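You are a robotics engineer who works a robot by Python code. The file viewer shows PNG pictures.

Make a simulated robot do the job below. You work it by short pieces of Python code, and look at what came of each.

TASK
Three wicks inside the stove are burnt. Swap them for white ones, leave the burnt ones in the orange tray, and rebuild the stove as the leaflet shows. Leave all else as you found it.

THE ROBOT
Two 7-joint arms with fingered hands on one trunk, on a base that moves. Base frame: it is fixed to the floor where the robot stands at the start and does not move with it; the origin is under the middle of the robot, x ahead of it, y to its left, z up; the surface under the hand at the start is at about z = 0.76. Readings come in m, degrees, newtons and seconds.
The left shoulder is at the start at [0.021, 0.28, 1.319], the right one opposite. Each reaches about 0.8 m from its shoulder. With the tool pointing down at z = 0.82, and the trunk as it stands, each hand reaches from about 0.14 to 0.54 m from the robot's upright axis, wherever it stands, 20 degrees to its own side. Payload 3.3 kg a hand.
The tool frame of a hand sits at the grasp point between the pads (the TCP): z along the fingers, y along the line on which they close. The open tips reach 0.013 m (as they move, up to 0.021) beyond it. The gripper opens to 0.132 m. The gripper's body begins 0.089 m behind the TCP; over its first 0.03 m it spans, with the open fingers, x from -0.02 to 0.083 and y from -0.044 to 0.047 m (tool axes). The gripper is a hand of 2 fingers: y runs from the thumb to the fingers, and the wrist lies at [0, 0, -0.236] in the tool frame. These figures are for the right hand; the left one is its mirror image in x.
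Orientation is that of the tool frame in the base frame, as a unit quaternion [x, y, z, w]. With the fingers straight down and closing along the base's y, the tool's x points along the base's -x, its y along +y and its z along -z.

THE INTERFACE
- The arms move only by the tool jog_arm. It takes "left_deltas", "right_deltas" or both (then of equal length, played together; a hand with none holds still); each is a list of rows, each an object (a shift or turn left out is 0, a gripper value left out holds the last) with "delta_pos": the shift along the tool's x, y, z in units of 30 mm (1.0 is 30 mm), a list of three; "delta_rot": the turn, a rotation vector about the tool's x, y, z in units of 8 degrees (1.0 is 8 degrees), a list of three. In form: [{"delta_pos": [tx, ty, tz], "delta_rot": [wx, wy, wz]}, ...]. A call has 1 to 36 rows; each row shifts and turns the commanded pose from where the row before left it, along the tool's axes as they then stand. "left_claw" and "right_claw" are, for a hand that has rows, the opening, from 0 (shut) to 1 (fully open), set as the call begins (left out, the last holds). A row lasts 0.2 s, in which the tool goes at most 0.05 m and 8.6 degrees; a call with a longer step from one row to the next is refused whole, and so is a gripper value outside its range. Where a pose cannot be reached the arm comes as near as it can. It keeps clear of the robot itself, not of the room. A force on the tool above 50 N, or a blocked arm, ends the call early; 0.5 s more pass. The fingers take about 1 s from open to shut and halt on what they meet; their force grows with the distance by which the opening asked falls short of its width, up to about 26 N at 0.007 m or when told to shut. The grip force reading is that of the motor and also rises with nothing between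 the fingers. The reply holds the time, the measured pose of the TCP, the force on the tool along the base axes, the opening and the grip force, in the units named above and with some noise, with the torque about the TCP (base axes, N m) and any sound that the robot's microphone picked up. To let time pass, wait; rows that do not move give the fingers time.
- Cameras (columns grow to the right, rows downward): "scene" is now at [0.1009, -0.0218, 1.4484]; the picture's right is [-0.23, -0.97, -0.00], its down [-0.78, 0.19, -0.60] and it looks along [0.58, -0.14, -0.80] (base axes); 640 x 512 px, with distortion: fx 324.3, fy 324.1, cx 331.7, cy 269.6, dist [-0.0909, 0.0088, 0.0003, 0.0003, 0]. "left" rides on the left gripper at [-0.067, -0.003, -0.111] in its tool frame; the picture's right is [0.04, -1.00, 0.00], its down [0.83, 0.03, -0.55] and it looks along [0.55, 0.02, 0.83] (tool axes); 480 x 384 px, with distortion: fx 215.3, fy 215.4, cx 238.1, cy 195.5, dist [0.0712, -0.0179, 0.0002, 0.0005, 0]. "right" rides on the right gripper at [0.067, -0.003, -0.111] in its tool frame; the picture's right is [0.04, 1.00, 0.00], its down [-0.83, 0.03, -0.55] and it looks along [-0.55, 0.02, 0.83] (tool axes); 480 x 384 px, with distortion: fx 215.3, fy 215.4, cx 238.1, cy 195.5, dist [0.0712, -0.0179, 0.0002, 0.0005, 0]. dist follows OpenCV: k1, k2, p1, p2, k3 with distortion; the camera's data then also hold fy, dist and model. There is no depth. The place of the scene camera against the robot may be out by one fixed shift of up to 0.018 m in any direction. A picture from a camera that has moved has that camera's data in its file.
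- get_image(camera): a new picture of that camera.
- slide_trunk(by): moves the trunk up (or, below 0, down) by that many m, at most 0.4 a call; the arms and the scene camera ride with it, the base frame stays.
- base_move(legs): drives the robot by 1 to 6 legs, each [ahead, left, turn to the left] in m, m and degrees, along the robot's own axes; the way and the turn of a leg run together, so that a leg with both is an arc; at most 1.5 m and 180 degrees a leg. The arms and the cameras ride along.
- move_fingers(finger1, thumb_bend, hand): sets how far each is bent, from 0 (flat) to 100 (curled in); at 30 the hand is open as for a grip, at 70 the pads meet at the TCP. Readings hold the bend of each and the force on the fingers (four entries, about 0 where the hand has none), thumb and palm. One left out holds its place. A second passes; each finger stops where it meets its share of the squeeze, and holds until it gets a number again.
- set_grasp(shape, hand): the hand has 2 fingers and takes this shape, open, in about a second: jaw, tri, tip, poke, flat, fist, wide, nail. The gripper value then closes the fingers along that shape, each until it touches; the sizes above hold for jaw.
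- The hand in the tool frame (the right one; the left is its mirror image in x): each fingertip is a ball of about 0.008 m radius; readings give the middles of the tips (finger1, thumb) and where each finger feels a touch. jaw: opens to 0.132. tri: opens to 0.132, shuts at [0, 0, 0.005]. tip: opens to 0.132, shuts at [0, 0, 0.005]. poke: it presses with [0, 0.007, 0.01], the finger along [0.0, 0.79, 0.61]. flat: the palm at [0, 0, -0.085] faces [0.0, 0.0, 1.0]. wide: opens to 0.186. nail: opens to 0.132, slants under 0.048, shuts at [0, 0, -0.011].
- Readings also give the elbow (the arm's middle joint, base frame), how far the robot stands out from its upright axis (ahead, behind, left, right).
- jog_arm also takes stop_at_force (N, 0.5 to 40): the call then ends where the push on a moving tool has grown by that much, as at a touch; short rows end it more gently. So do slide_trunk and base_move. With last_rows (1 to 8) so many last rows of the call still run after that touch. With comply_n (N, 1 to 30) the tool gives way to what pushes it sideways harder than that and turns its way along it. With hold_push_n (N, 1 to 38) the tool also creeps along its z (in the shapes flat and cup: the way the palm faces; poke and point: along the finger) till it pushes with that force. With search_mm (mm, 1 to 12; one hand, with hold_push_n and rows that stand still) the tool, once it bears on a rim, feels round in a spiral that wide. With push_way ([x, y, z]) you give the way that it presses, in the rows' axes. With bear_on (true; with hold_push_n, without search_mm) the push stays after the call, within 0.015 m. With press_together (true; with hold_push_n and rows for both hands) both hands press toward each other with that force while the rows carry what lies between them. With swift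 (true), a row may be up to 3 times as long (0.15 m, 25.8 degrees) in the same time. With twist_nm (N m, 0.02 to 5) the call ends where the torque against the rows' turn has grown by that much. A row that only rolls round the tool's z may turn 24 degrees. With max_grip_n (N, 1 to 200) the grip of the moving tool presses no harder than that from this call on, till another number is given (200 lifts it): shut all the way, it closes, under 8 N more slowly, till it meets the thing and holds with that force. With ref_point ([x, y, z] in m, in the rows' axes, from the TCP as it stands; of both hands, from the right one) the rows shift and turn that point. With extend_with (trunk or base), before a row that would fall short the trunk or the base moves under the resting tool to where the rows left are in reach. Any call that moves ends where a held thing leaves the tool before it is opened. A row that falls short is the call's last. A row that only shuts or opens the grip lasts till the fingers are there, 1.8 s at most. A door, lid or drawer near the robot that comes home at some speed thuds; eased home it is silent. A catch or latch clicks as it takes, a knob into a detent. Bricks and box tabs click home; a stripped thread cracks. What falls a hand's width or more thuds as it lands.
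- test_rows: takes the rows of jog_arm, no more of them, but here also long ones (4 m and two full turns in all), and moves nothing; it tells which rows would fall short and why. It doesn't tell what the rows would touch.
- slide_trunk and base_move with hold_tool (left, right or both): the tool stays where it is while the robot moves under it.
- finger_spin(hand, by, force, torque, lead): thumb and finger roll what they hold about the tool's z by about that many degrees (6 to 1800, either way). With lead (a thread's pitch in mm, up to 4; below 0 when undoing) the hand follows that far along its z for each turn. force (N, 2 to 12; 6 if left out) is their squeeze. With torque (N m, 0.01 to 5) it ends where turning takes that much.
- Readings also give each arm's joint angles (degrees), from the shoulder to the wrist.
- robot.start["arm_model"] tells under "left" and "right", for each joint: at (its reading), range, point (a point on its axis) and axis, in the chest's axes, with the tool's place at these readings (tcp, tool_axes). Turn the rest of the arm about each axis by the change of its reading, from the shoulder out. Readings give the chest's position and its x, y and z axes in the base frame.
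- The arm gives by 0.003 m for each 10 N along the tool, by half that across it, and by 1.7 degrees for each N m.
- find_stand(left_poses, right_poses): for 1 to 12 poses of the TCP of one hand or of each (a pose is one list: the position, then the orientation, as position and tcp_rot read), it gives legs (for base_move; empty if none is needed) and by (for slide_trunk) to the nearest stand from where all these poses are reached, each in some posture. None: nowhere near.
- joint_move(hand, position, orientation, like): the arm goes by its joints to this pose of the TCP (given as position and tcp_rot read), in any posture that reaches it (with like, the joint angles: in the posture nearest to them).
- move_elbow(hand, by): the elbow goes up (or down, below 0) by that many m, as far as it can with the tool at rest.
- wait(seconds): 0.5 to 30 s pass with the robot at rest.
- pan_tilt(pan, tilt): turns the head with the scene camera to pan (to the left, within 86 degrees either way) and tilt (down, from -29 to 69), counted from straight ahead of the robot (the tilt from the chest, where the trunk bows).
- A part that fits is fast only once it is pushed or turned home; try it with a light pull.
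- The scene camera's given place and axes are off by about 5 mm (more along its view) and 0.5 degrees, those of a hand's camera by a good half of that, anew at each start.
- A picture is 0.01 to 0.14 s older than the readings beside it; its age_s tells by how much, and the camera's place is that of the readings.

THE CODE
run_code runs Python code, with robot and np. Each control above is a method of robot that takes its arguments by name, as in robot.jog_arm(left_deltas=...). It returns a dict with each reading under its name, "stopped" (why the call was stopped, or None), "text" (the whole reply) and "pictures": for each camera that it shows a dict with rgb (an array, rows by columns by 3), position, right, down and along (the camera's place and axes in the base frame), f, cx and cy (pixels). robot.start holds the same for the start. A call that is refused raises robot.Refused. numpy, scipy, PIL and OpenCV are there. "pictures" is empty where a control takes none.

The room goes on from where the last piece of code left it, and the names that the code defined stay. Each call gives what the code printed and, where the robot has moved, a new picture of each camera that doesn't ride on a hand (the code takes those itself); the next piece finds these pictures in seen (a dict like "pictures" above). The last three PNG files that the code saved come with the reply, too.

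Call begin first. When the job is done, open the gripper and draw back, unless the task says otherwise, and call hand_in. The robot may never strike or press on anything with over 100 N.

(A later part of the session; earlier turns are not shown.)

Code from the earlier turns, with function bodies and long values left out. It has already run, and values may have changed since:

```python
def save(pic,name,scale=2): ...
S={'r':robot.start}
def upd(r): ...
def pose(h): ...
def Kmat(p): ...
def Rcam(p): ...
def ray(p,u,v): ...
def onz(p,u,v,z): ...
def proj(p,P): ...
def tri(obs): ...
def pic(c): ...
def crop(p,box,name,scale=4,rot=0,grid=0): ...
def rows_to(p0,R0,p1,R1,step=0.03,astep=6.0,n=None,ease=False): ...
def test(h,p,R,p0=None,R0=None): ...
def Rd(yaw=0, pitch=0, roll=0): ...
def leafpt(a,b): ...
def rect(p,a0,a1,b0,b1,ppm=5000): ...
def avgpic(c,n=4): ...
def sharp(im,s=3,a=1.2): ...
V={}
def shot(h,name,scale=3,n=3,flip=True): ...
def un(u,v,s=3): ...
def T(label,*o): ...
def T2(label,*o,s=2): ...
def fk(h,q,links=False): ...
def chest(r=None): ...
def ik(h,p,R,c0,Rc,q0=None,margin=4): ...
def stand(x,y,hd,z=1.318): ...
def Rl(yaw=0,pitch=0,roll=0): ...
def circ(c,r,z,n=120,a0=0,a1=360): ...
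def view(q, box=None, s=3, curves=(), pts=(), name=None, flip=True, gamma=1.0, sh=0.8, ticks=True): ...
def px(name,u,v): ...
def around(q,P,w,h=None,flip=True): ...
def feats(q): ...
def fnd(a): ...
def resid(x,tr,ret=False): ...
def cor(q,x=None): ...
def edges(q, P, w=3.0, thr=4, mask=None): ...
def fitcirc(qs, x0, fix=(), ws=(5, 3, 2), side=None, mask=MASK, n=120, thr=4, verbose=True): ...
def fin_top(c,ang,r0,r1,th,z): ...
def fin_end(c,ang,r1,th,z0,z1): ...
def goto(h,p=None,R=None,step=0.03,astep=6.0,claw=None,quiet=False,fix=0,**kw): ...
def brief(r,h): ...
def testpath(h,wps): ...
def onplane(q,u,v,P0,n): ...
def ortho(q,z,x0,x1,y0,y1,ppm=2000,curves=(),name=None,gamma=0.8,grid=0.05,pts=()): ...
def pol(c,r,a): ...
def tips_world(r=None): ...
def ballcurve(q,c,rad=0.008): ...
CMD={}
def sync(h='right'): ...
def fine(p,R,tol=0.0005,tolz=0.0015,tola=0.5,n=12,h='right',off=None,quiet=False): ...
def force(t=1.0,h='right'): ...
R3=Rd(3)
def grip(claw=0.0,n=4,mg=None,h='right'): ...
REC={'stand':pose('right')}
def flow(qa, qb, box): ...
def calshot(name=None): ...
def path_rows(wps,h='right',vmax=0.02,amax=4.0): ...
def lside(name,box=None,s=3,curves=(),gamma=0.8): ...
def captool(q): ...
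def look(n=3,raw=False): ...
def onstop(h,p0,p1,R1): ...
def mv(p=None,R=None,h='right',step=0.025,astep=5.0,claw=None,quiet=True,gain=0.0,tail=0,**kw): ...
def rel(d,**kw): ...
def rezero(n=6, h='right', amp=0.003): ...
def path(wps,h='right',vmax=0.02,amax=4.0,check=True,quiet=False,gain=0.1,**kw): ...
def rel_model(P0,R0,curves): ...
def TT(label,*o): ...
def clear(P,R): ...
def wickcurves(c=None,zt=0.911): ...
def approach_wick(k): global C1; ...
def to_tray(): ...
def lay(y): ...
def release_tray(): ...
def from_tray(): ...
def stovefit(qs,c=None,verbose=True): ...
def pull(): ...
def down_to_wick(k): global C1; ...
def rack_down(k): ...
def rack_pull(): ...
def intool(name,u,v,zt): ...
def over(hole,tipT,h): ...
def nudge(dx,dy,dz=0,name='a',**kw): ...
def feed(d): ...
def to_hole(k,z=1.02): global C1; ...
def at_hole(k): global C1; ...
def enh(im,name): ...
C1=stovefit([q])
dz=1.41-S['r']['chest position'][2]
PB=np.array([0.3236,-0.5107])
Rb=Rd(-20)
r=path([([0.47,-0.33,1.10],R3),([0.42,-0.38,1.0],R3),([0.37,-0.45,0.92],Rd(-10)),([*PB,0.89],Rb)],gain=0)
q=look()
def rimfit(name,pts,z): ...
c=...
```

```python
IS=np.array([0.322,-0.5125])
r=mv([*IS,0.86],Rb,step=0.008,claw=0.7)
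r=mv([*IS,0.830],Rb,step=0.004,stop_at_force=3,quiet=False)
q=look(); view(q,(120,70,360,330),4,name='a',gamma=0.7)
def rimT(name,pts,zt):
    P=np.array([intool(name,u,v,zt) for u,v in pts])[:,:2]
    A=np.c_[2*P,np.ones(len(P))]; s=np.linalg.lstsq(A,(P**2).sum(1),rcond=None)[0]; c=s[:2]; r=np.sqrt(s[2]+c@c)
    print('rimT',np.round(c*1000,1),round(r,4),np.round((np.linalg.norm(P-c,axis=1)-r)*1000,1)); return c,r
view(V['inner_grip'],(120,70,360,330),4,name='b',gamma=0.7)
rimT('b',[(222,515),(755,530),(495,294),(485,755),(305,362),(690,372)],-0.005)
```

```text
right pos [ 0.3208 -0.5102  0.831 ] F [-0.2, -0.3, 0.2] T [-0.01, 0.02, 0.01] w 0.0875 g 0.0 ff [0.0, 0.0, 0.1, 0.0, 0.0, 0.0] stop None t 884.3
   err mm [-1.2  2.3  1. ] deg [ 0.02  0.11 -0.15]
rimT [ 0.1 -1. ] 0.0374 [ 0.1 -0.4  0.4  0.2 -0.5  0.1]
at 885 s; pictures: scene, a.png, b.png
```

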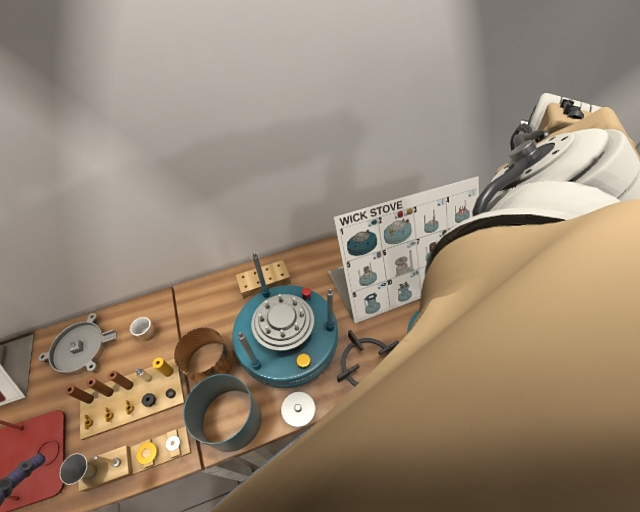

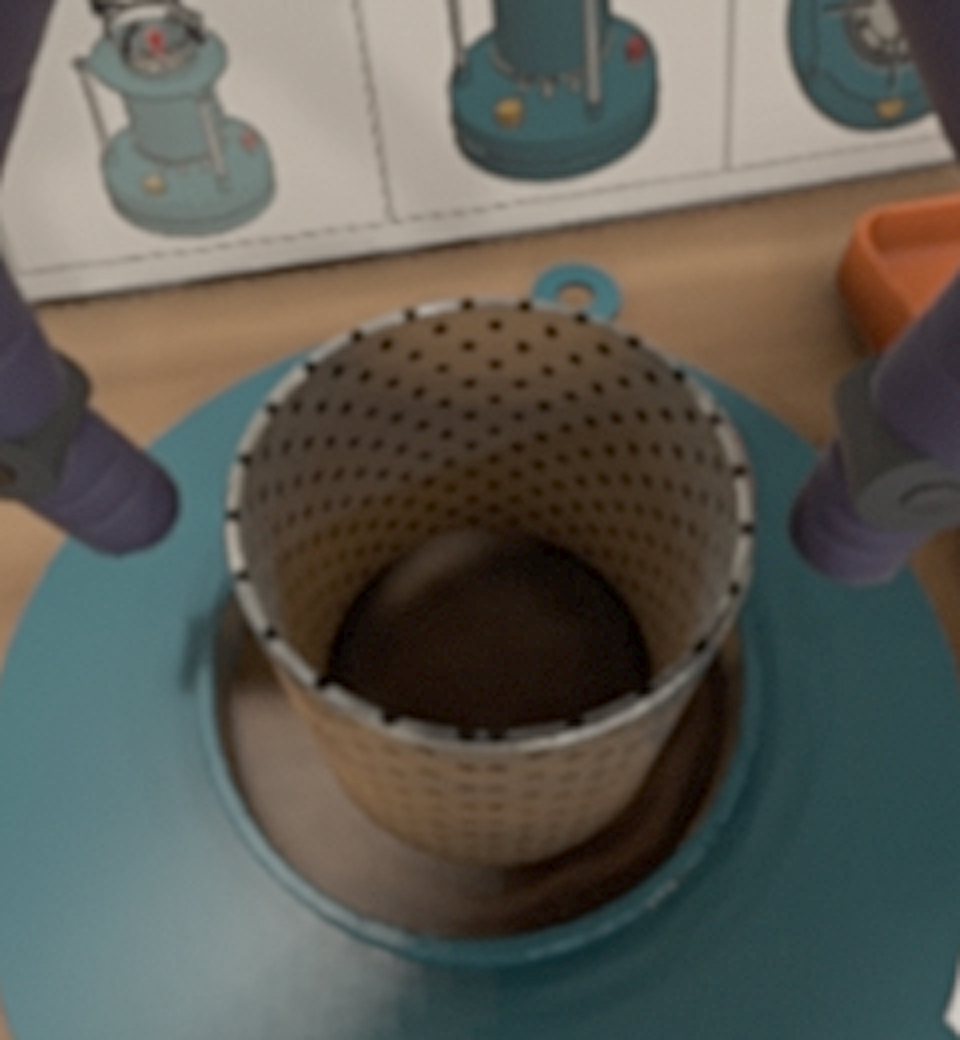

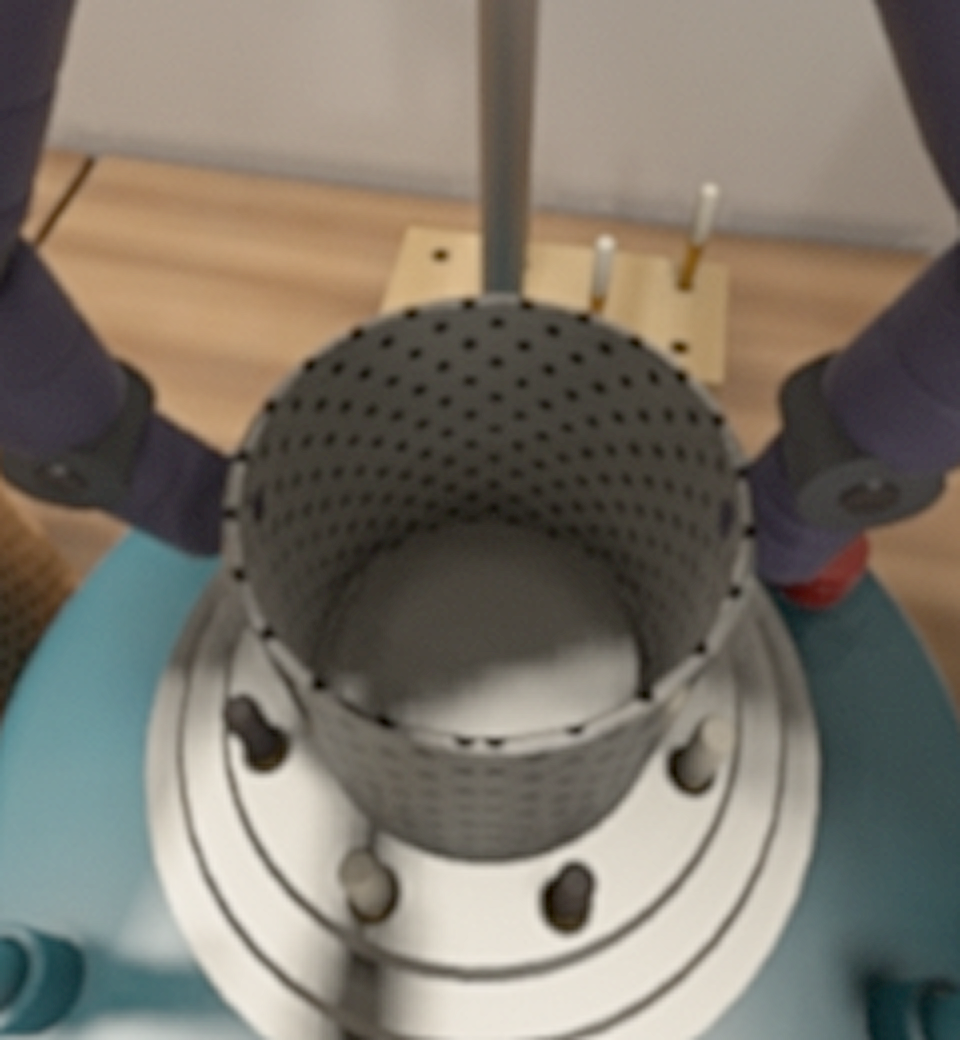

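```python
r=rel([0,0,-0.001],step=0.002)
r=grip(0.0,6,mg=10)
r=rel([0,0,0.03],step=0.004,stop_at_force=6,quiet=False)
q=look(); view(q,(120,70,360,330),4,name='a',gamma=0.7); V['inner_held']=q
```

```text
right pos [ 0.3221 -0.5114  0.8293] F [-0.3, 0.6, -0.1] T [-0.01, -0.01, 0.0] w 0.0685 g 9.6 ff [9.5, 0.0, 0.0, 0.1, 9.4, 0.0] stop None t 887.8
   tips [[0.0003, 0.0403, 0.005], [0.0004, -0.0439, 0.0049]]
right pos [ 0.322  -0.5102  0.8591] F [-0.4, 0.5, -0.7] T [0.0, 0.03, -0.01] w 0.0685 g 10.3 ff [9.3, 0.1, 0.0, 0.0, 9.4, 0.0] stop None t 889.9
   err mm [0.  2.3 0.1] deg [ 0.    0.   -0.15]
at 890 s; pictures: scene, a.png
```

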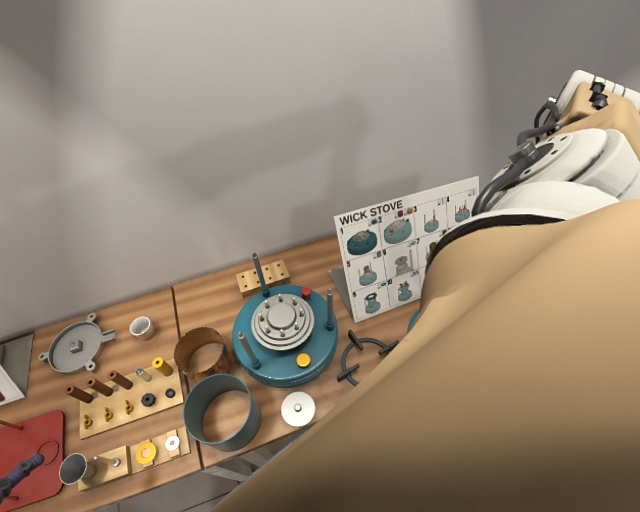

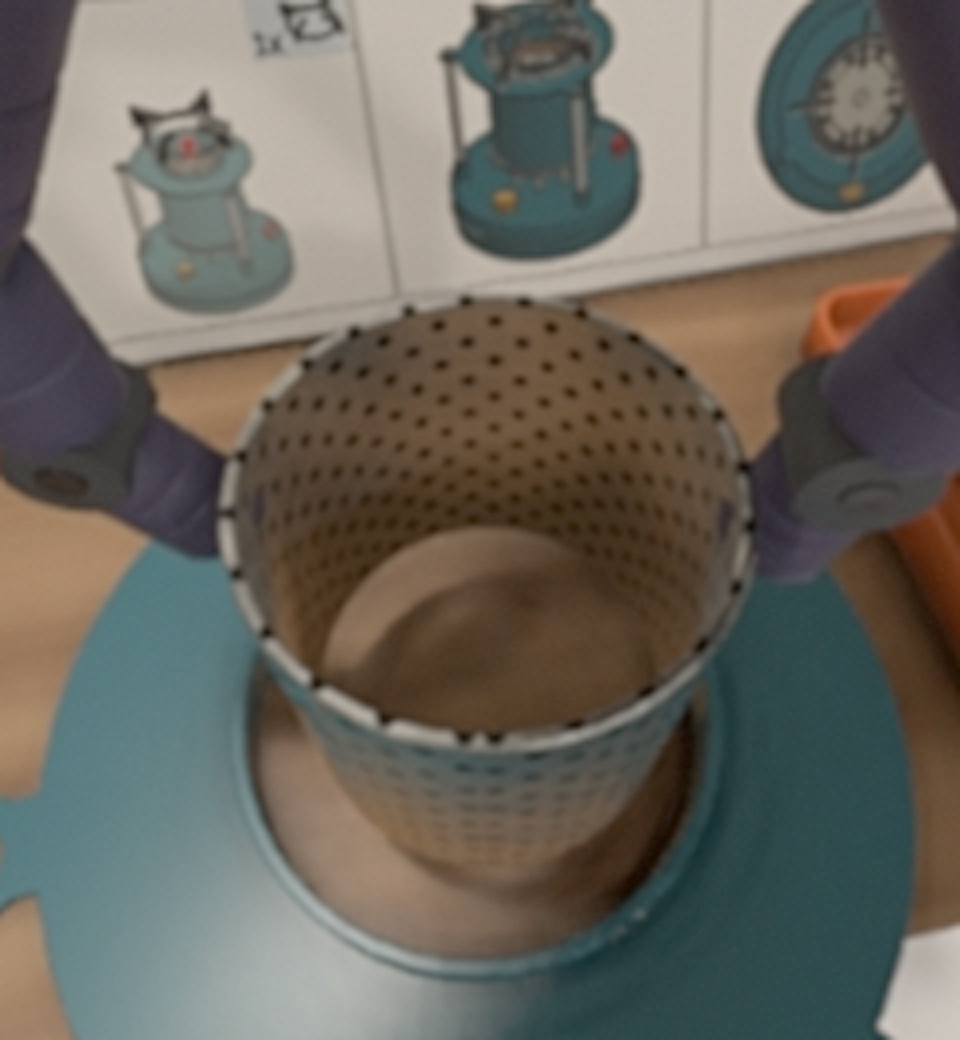

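```python
r=path([([*IS,0.89],Rb),([0.37,-0.45,0.92],Rd(-10)),([0.42,-0.38,1.0],R3),([0.47,-0.33,1.10],R3),([*C1,1.10],R3)],vmax=0.018,gain=0)
if not r['bad']:
    r=mv([*C1,1.01],R3,step=0.008,quiet=False)
    q=look(); C1=fitcirc([q],(*C1,0.8706,0.0741),fix=(2,3),side=('near',100),mask=None,ws=(8,4,2.5,1.5),thr=8)[:2]
    view(q,(120,70,360,330),4,[circ(C1,0.0741,0.8706),circ(C1,0.031,0.896)],name='a',gamma=0.7)
```

```text
right pos [ 0.5115 -0.1354  1.0989] F [0.1, 0.3, -1.3] T [0.02, 0.04, -0.01] w 0.0681 g 10.1 ff [9.3, 0.0, 0.1, 0.0, 9.2, 0.0] stop None t 898.2
   err mm [ 1.   1.8 -1.1] deg [ 0.01 -0.23 -0.25]
right pos [ 0.5115 -0.1364  1.0107] F [0.3, -0.1, -1.2] T [0.02, -0.01, -0.04] w 0.0681 g 9.6 ff [9.1, 0.0, 0.0, 0.1, 9.1, 0.0] stop None t 900.9
   err mm [1.  0.8 0.7] deg [-0.11 -0.12 -0.25]
circle [ 0.5085 -0.1371  0.8706  0.0741] n 117 med 0.14
at 901 s; pictures: scene, a.png
```

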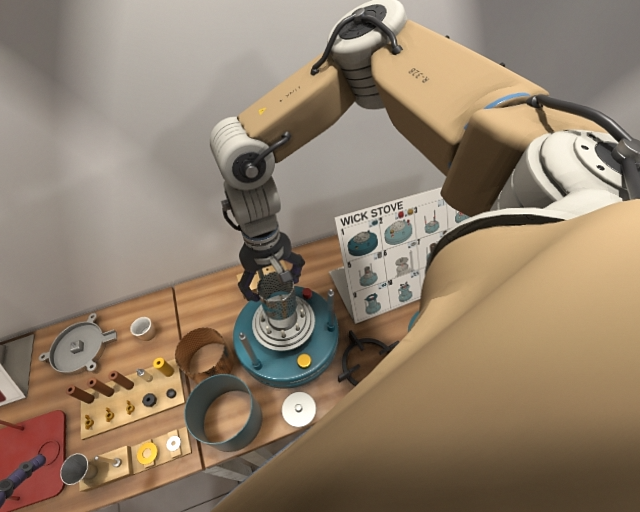

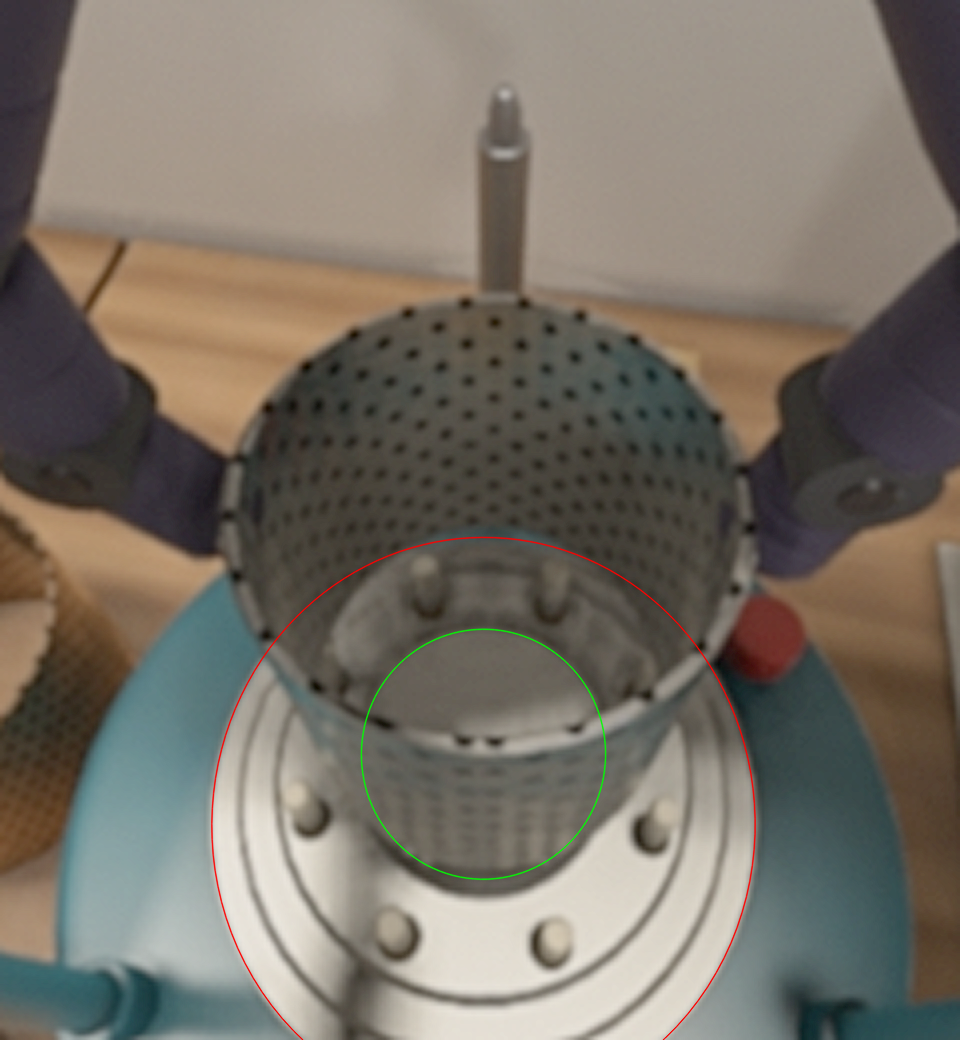

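```python
def sfit(q,c=None,half=100,ws=(6,4,2.5,1.5)):
    c=C1 if c is None else c
    return fitcirc([q],(*c,0.8706,0.0741),fix=(2,3),side=('near',half),mask=None,ws=ws,thr=8)[:2]
cref=sfit(V['inner_grip'],(0.511,-0.137)); off=V['inner_grip']['tcp'][0][:2]-cref; print('ref offset',off)
r=mv([*(C1+off),0.985],R3,step=0.004,stop_at_force=2.5,quiet=False)
q=look(); C1=sfit(q)
r=mv([*(C1+off),0.970],R3,step=0.002,stop_at_force=2.5,quiet=False)
q=look(); C1=sfit(q); print(CMD['right'][0][:2]-C1)
view(q,(150,170,330,330),6,[circ(C1,0.0741,0.8706),circ(C1,0.037,0.900)],name='a',gamma=0.7)
```

```text
circle [ 0.5103 -0.1364  0.8706  0.0741] n 118 med 0.29
ref offset [ 0.0005 -0.0004]
right pos [ 0.5105 -0.1369  0.9845] F [-1.2, 0.5, -0.6] T [0.04, -0.01, 0.03] w 0.0681 g 10.5 ff [9.1, 0.0, 0.1, 0.1, 9.1, 0.0] stop None t 903.3
   err mm [ 1.5  0.6 -0.5] deg [ 0.   -0.11 -0.14]
circle [ 0.509  -0.1376  0.8706  0.0741] n 118 med 0.11
right pos [ 0.5104 -0.1364  0.9695] F [-0.5, -0.1, -0.9] T [0.0, -0.04, 0.0] w 0.0681 g 9.6 ff [9.0, 0.1, 0.0, 0.0, 9.1, 0.1] stop None t 905.8
   err mm [ 0.9  1.6 -0.5] deg [ 0.01 -0.23 -0.25]
circle [ 0.5089 -0.1374  0.8706  0.0741] n 117 med 0.13
[ 0.0006 -0.0007]
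at 906 s; pictures: scene, a.png
```

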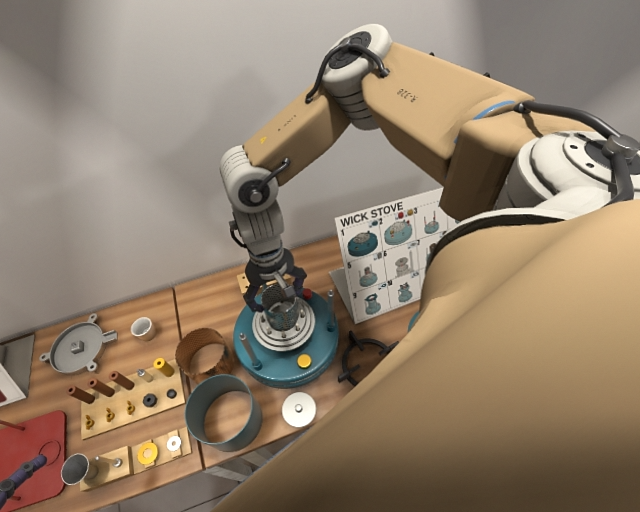

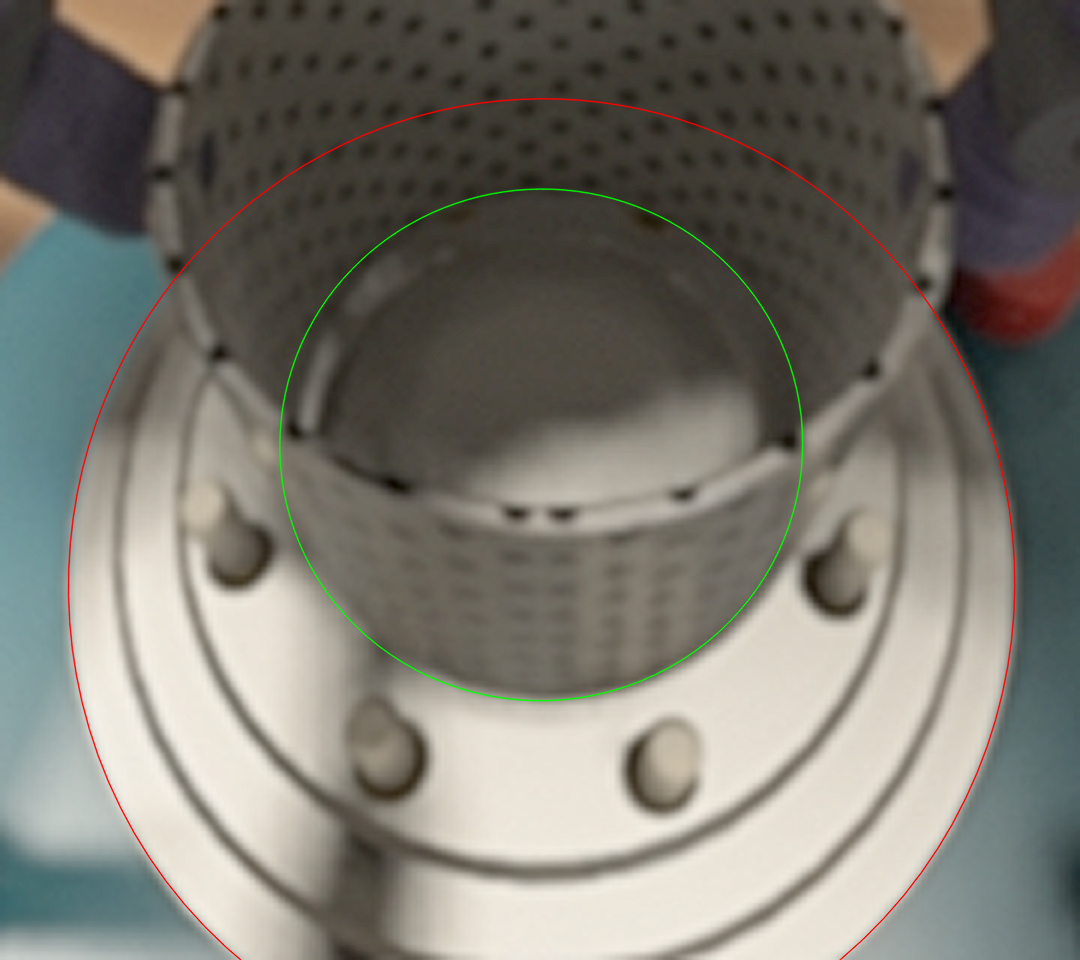

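```python
P=CMD['right'][0]
r=mv([P[0]-0.0003,P[1]+0.0008,0.969],R3,step=0.002)
P=CMD['right'][0]
r=mv([P[0],P[1],0.951],R3,step=0.001,stop_at_force=2.5,quiet=False)
print(force(0.6),CMD['right'][0])
q=look(); view(q,(120,70,360,330),4,name='a',gamma=0.7); c=sfit(q); fitcirc([q],(*c,0.8706,0.0741),fix=(3,),side=('near',100),mask=None,ws=(4,2.5,1.5),thr=8)
fitcirc([V['inner_grip']],(*cref,0.8706,0.0741),fix=(3,),side=('near',100),mask=None,ws=(4,2.5,1.5),thr=8)
```

```text
right pos [ 0.5102 -0.1375  0.9533] F [0.5, 0.2, 1.2] T [0.0, 0.0, -0.03] w 0.0677 g 10.2 ff [9.8, 0.1, 0.0, 0.1, 9.7, 0.1] stop stopped in row 19 (right hand): the force on the tool changed by as much as was asked; the commanded pose now lies on the row's line, as far along as the tool got t 911.3
   >> stopped in row 19 (right hand): the force on the tool changed by as much as was asked; the commanded pose now lies on the row's line, as far along as the tool got
   err mm [ 1.  -0.3  2.3] deg [ 0.01 -0.23 -0.14]
(array([2. , 1. , 0.9]), array([-0.02, -0.01,  0.02])) [ 0.5092 -0.1372  0.9533]
circle [ 0.5092 -0.1375  0.8706  0.0741] n 119 med 0.12
circle [ 0.5092 -0.1376  0.8703  0.0741] n 119 med 0.12
circle [ 0.5104 -0.1364  0.872   0.0741] n 119 med 0.11
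at 912 s; pictures: scene, a.png
```

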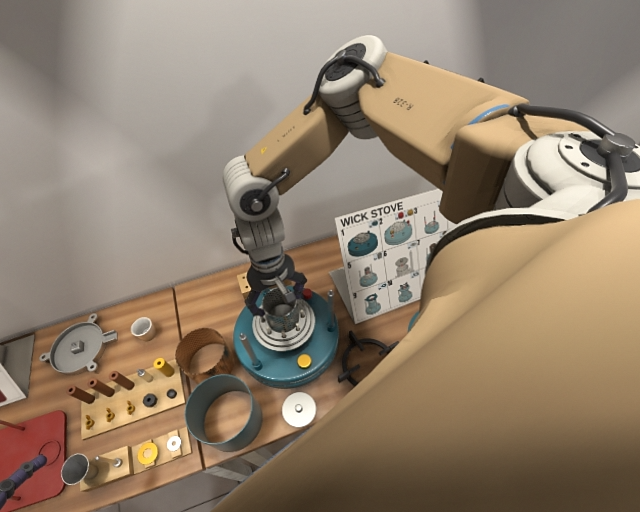

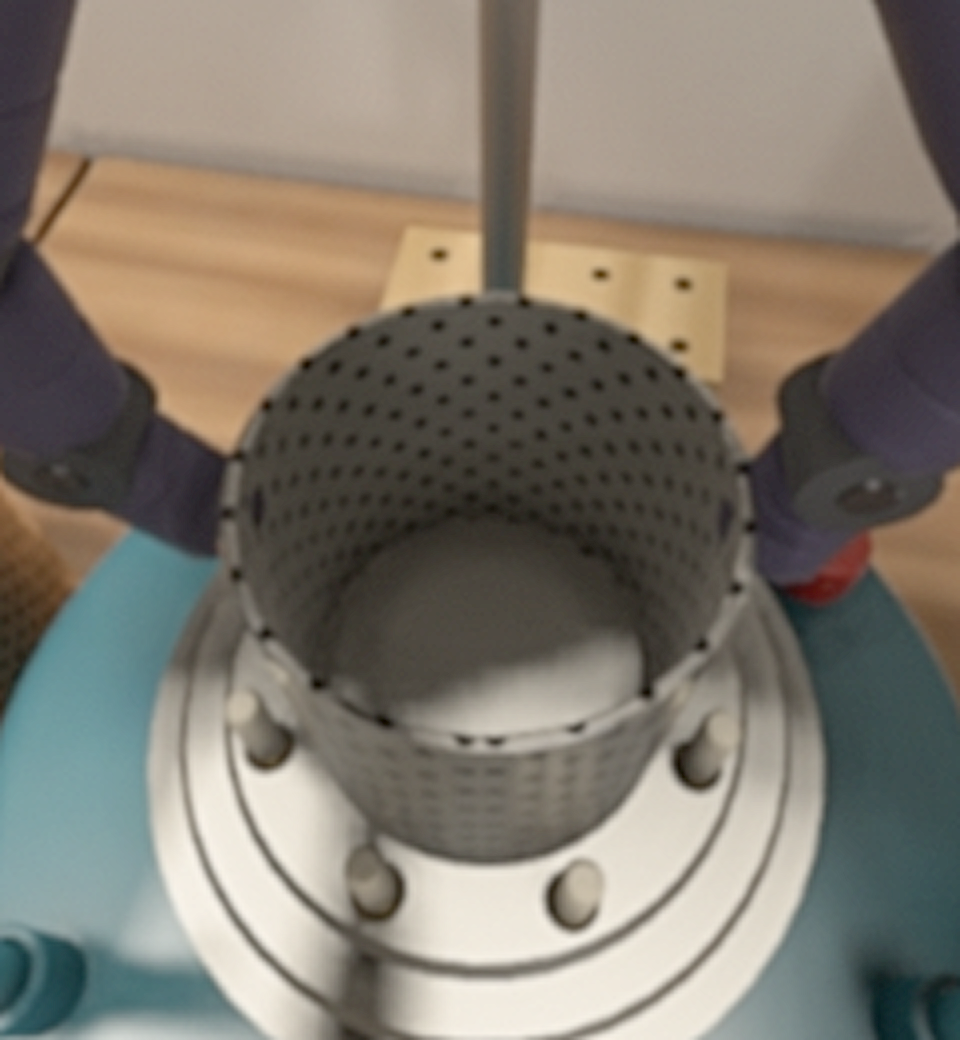

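```python
r=grip(0.68,5)
q=look(); view(q,(120,70,360,330),4,name='b',gamma=0.7)
r=mv([*C1,1.05],R3,step=0.008,quiet=False)
q=look(); C1=sfit(q); view(q,(140,150,340,340),5,[circ(C1,0.0372,0.9605)],name='a',gamma=0.7); V['inner_done']=q
```

```text
right pos [ 0.5091 -0.1371  0.9536] F [-1.1, 0.5, -0.3] T [-0.03, 0.0, -0.01] w 0.0911 g 0.1 ff [0.0, 0.0, 0.1, 0.0, 0.0, 0.1] stop None t 914.4
   tips [[0.0004, 0.0532, 0.0059], [0.0003, -0.0531, 0.0044]]
right pos [ 0.5107 -0.1367  1.0499] F [0.7, 0.2, 0.6] T [0.01, -0.01, 0.03] w 0.0911 g 0.0 ff [0.0, 0.0, 0.1, 0.0, 0.0, 0.1] stop None t 918.0
   err mm [ 1.8  0.7 -0.1] deg [ 0.01 -0.23 -0.14]
circle [ 0.5079 -0.1375  0.8706  0.0741] n 119 med 0.13
at 918 s; pictures: scene, b.png, a.png
```

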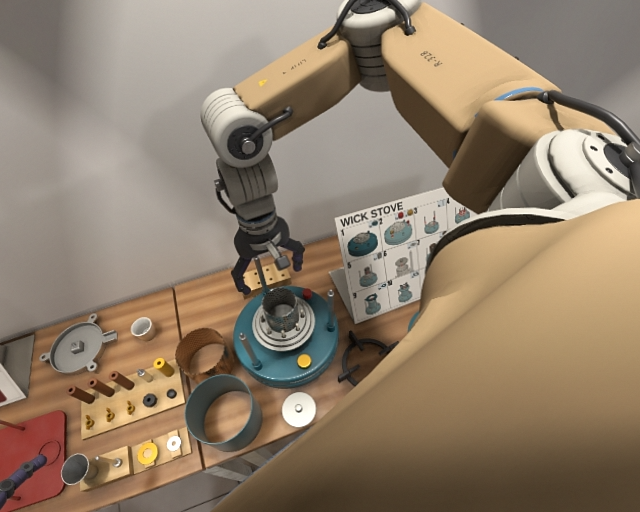

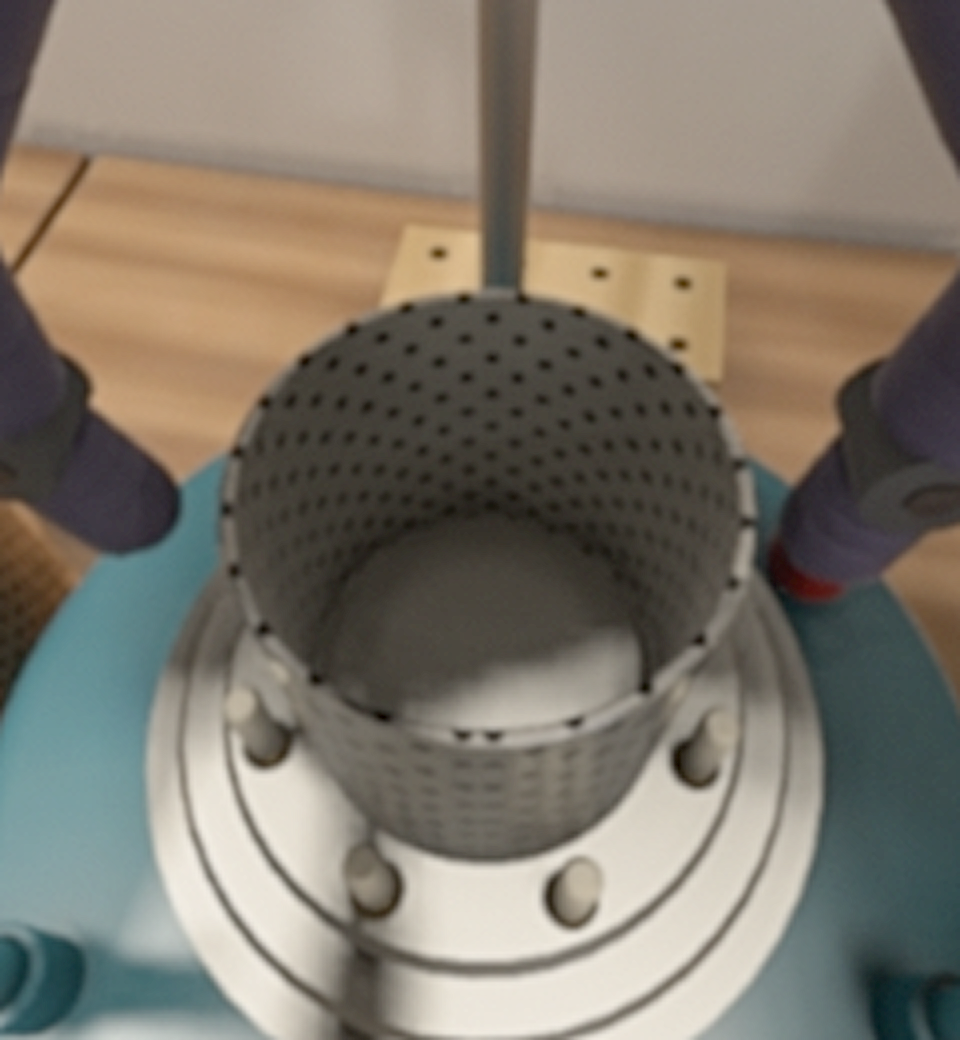

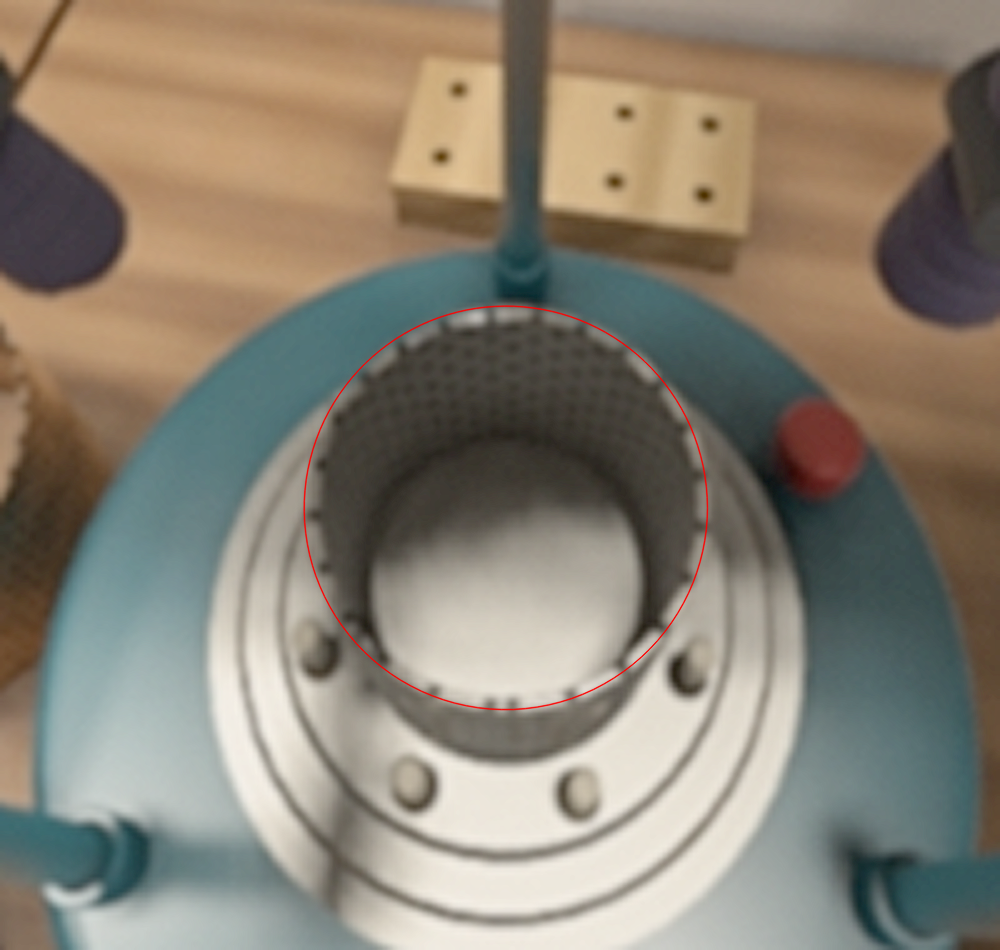

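```python
K1=np.array([0.337,-0.088])
r=grip(0.24,4)
wps=[([0.40,-0.125,1.05],R3),([*K1,0.98],R3),([*K1,0.782],R3)]
testpath('right',wps); print(S['r']['chest position'])
view(V['capK'],(140,130,340,330),5,name='b',gamma=0.7); print(V['capK']['tcp'][0])
view(V['cap_grip'],(140,110,340,310),5,name='a',gamma=0.7); print(V['cap_grip']['tcp'][0])
```

```text
right pos [ 0.5108 -0.1366  1.0502] F [-0.3, 0.0, -0.5] T [0.02, -0.03, 0.02] w 0.0316 g 0.1 ff [0.0, 0.0, 0.0, 0.1, 0.0, 0.0] stop None t 920.6
   tips [[-0.0004, 0.0233, 0.0044], [-0.0002, -0.0257, 0.0053]]
every row is in reach
right fingertips at the last pose, as now bent (base frame): [[0.334, -0.065, 0.778], [0.336, -0.113, 0.778]]
[0.0606, -0.0249, 1.4148]
[ 0.337  -0.088   0.8121]
[ 0.5105 -0.1363  0.9788]
at 921 s; pictures: scene, b.png, a.png
```

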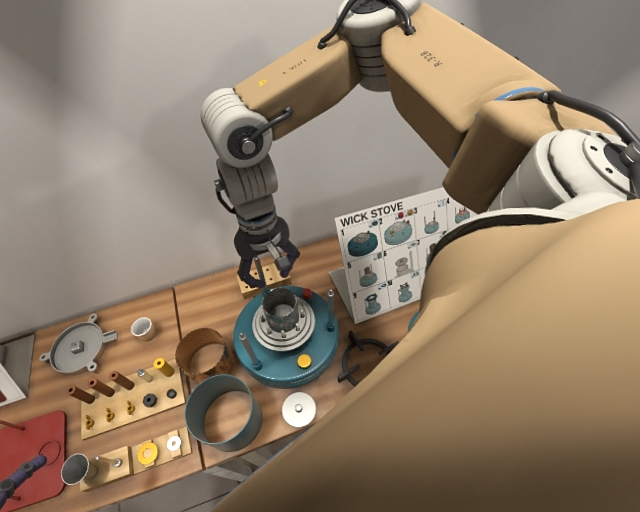

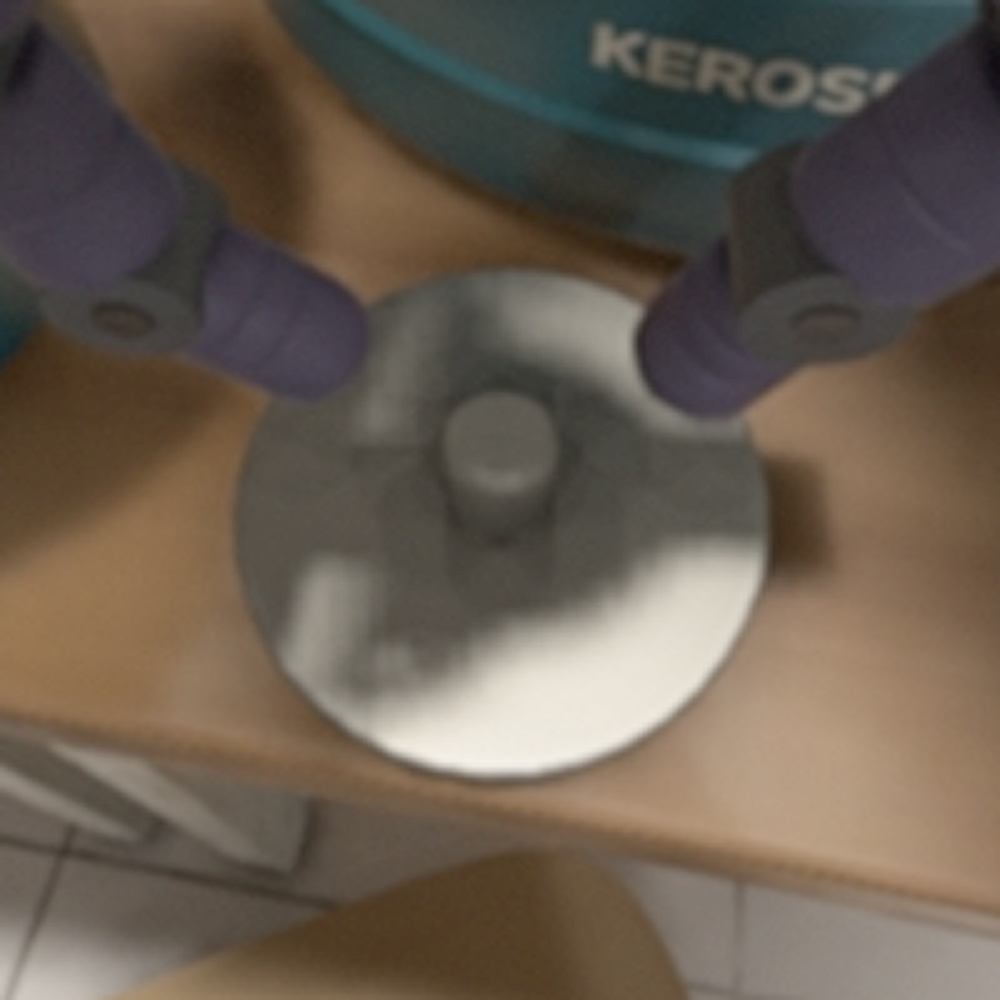

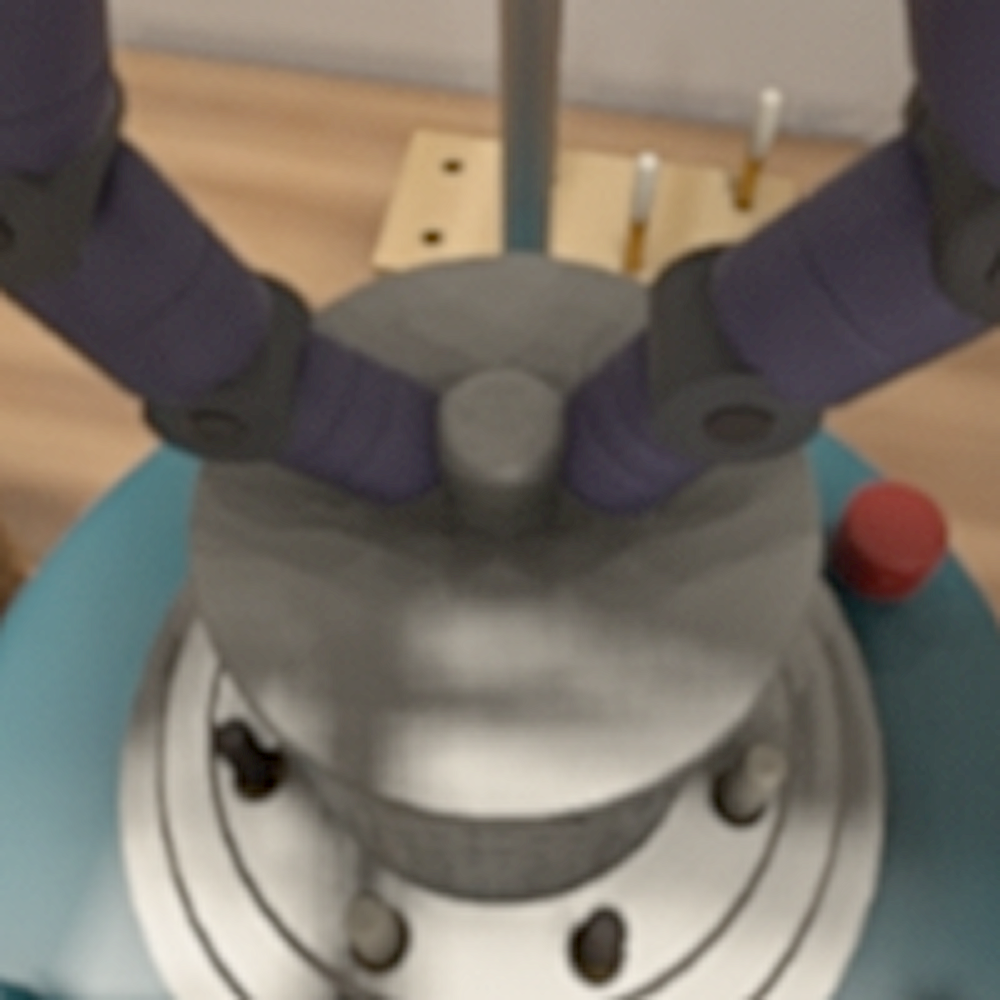

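```python
r=path([([0.40,-0.125,1.05],R3),([*K1,0.98],R3),([*K1,0.87],R3)],gain=0)
r=mv([*K1,0.8121],R3,step=0.008,stop_at_force=3,quiet=False)
print(S['r']['right_elbow'])
q=look(); view(q,(140,130,340,330),5,name='a',gamma=0.7)
c0=fitcirc([V['capK']],(0.3365,-0.0875,0.768,0.04),fix=(3,),mask=None,side=('near',130),ws=(5,3,2))
c1=fitcirc([q],(0.3365,-0.0875,0.768,0.04),fix=(3,),mask=None,side=('near',130),ws=(6,4,3,2))
```

```text
right pos [ 0.3375 -0.0875  0.8704] F [-0.2, 0.5, -0.2] T [0.01, 0.02, 0.01] w 0.0316 g 0.0 ff [0.0, 0.0, 0.0, 0.1, 0.1, 0.0] stop None t 925.1
   err mm [0.5 0.5 0.4] deg [ 0.01 -0.23 -0.14]
right pos [ 0.3374 -0.0867  0.8128] F [0.7, -0.4, 0.6] T [-0.01, 0.02, -0.03] w 0.0316 g 0.1 ff [0.1, 0.1, 0.1, 0.1, 0.1, 0.1] stop None t 927.9
   err mm [0.4 1.3 0.7] deg [ 0.01 -0.23 -0.25]
[0.421, -0.2184, 1.247]
circle [ 0.3364 -0.0874  0.7677  0.04  ] n 109 med 0.25
circle [ 0.3362 -0.0894  0.7689  0.04  ] n 101 med 0.24
at 928 s; pictures: scene, a.png
```

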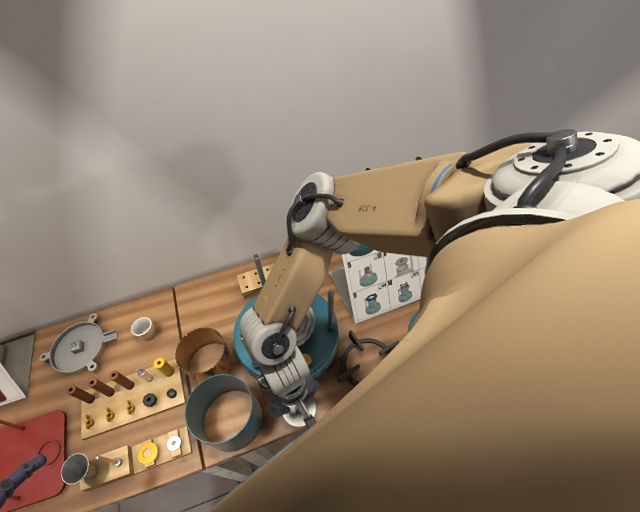

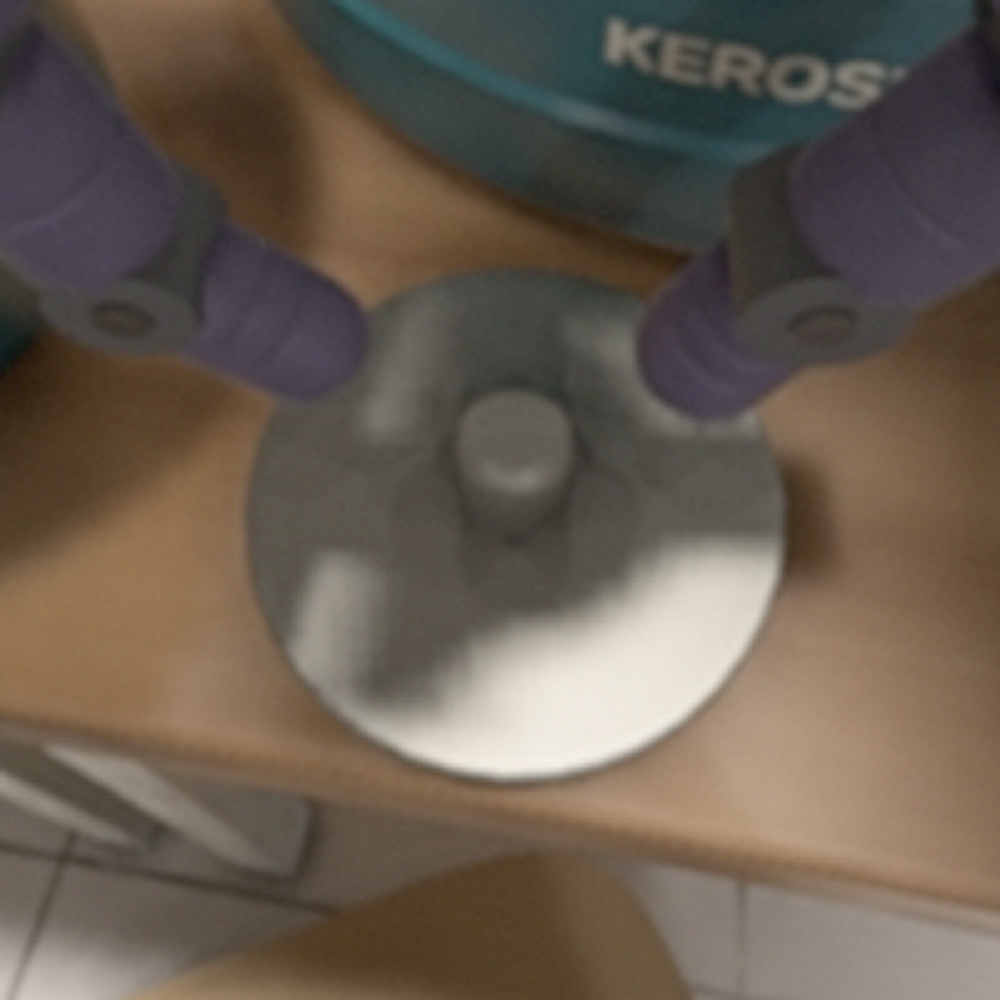

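```python
K2=K1+(c1-c0)[:2]
r=mv([*K2,0.7826],R3,step=0.003,stop_at_force=2.5,quiet=False)
q=look(); view(q,(140,110,340,310),5,name='b',gamma=0.7)
r=grip(0.0,5,mg=9)
r=rel([0,0,0.03],step=0.004,stop_at_force=6,quiet=False)
q=look(); view(q,(140,110,340,310),5,name='a',gamma=0.7); V['cap_held']=q
```

```text
right pos [ 0.3383 -0.0884  0.7839] F [0.5, 0.4, 0.8] T [0.01, 0.02, 0.01] w 0.0314 g 0.1 ff [0.2, 0.0, 0.0, 0.0, 0.5, 0.1] stop stopped in row 10 (right hand): the force on the tool changed by as much as was asked; the commanded pose now lies on the row's line, as far along as the tool got t 931.2
   >> stopped in row 10 (right hand): the force on the tool changed by as much as was asked; the commanded pose now lies on the row's line, as far along as the tool got
   err mm [1.5 1.6 1.3] deg [-0.23 -0.12 -0.14]
right pos [ 0.3381 -0.0886  0.7836] F [-0.1, -0.2, -0.3] T [0.01, 0.02, 0.03] w 0.0137 g 9.6 ff [7.3, 0.0, 0.0, 0.0, 7.3, 0.1] stop None t 933.8
   tips [[0.0001, 0.012, 0.0043], [0.0002, -0.014, 0.0037]]
right pos [ 0.3383 -0.0894  0.8138] F [-0.6, 0.2, -0.3] T [0.01, 0.01, 0.01] w 0.0136 g 9.2 ff [7.2, 0.0, 0.0, 0.1, 7.5, 0.0] stop None t 935.7
   err mm [ 1.5  0.5 -0.2] deg [-0.11 -0.12 -0.14]
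at 936 s; pictures: scene, b.png, a.png
```

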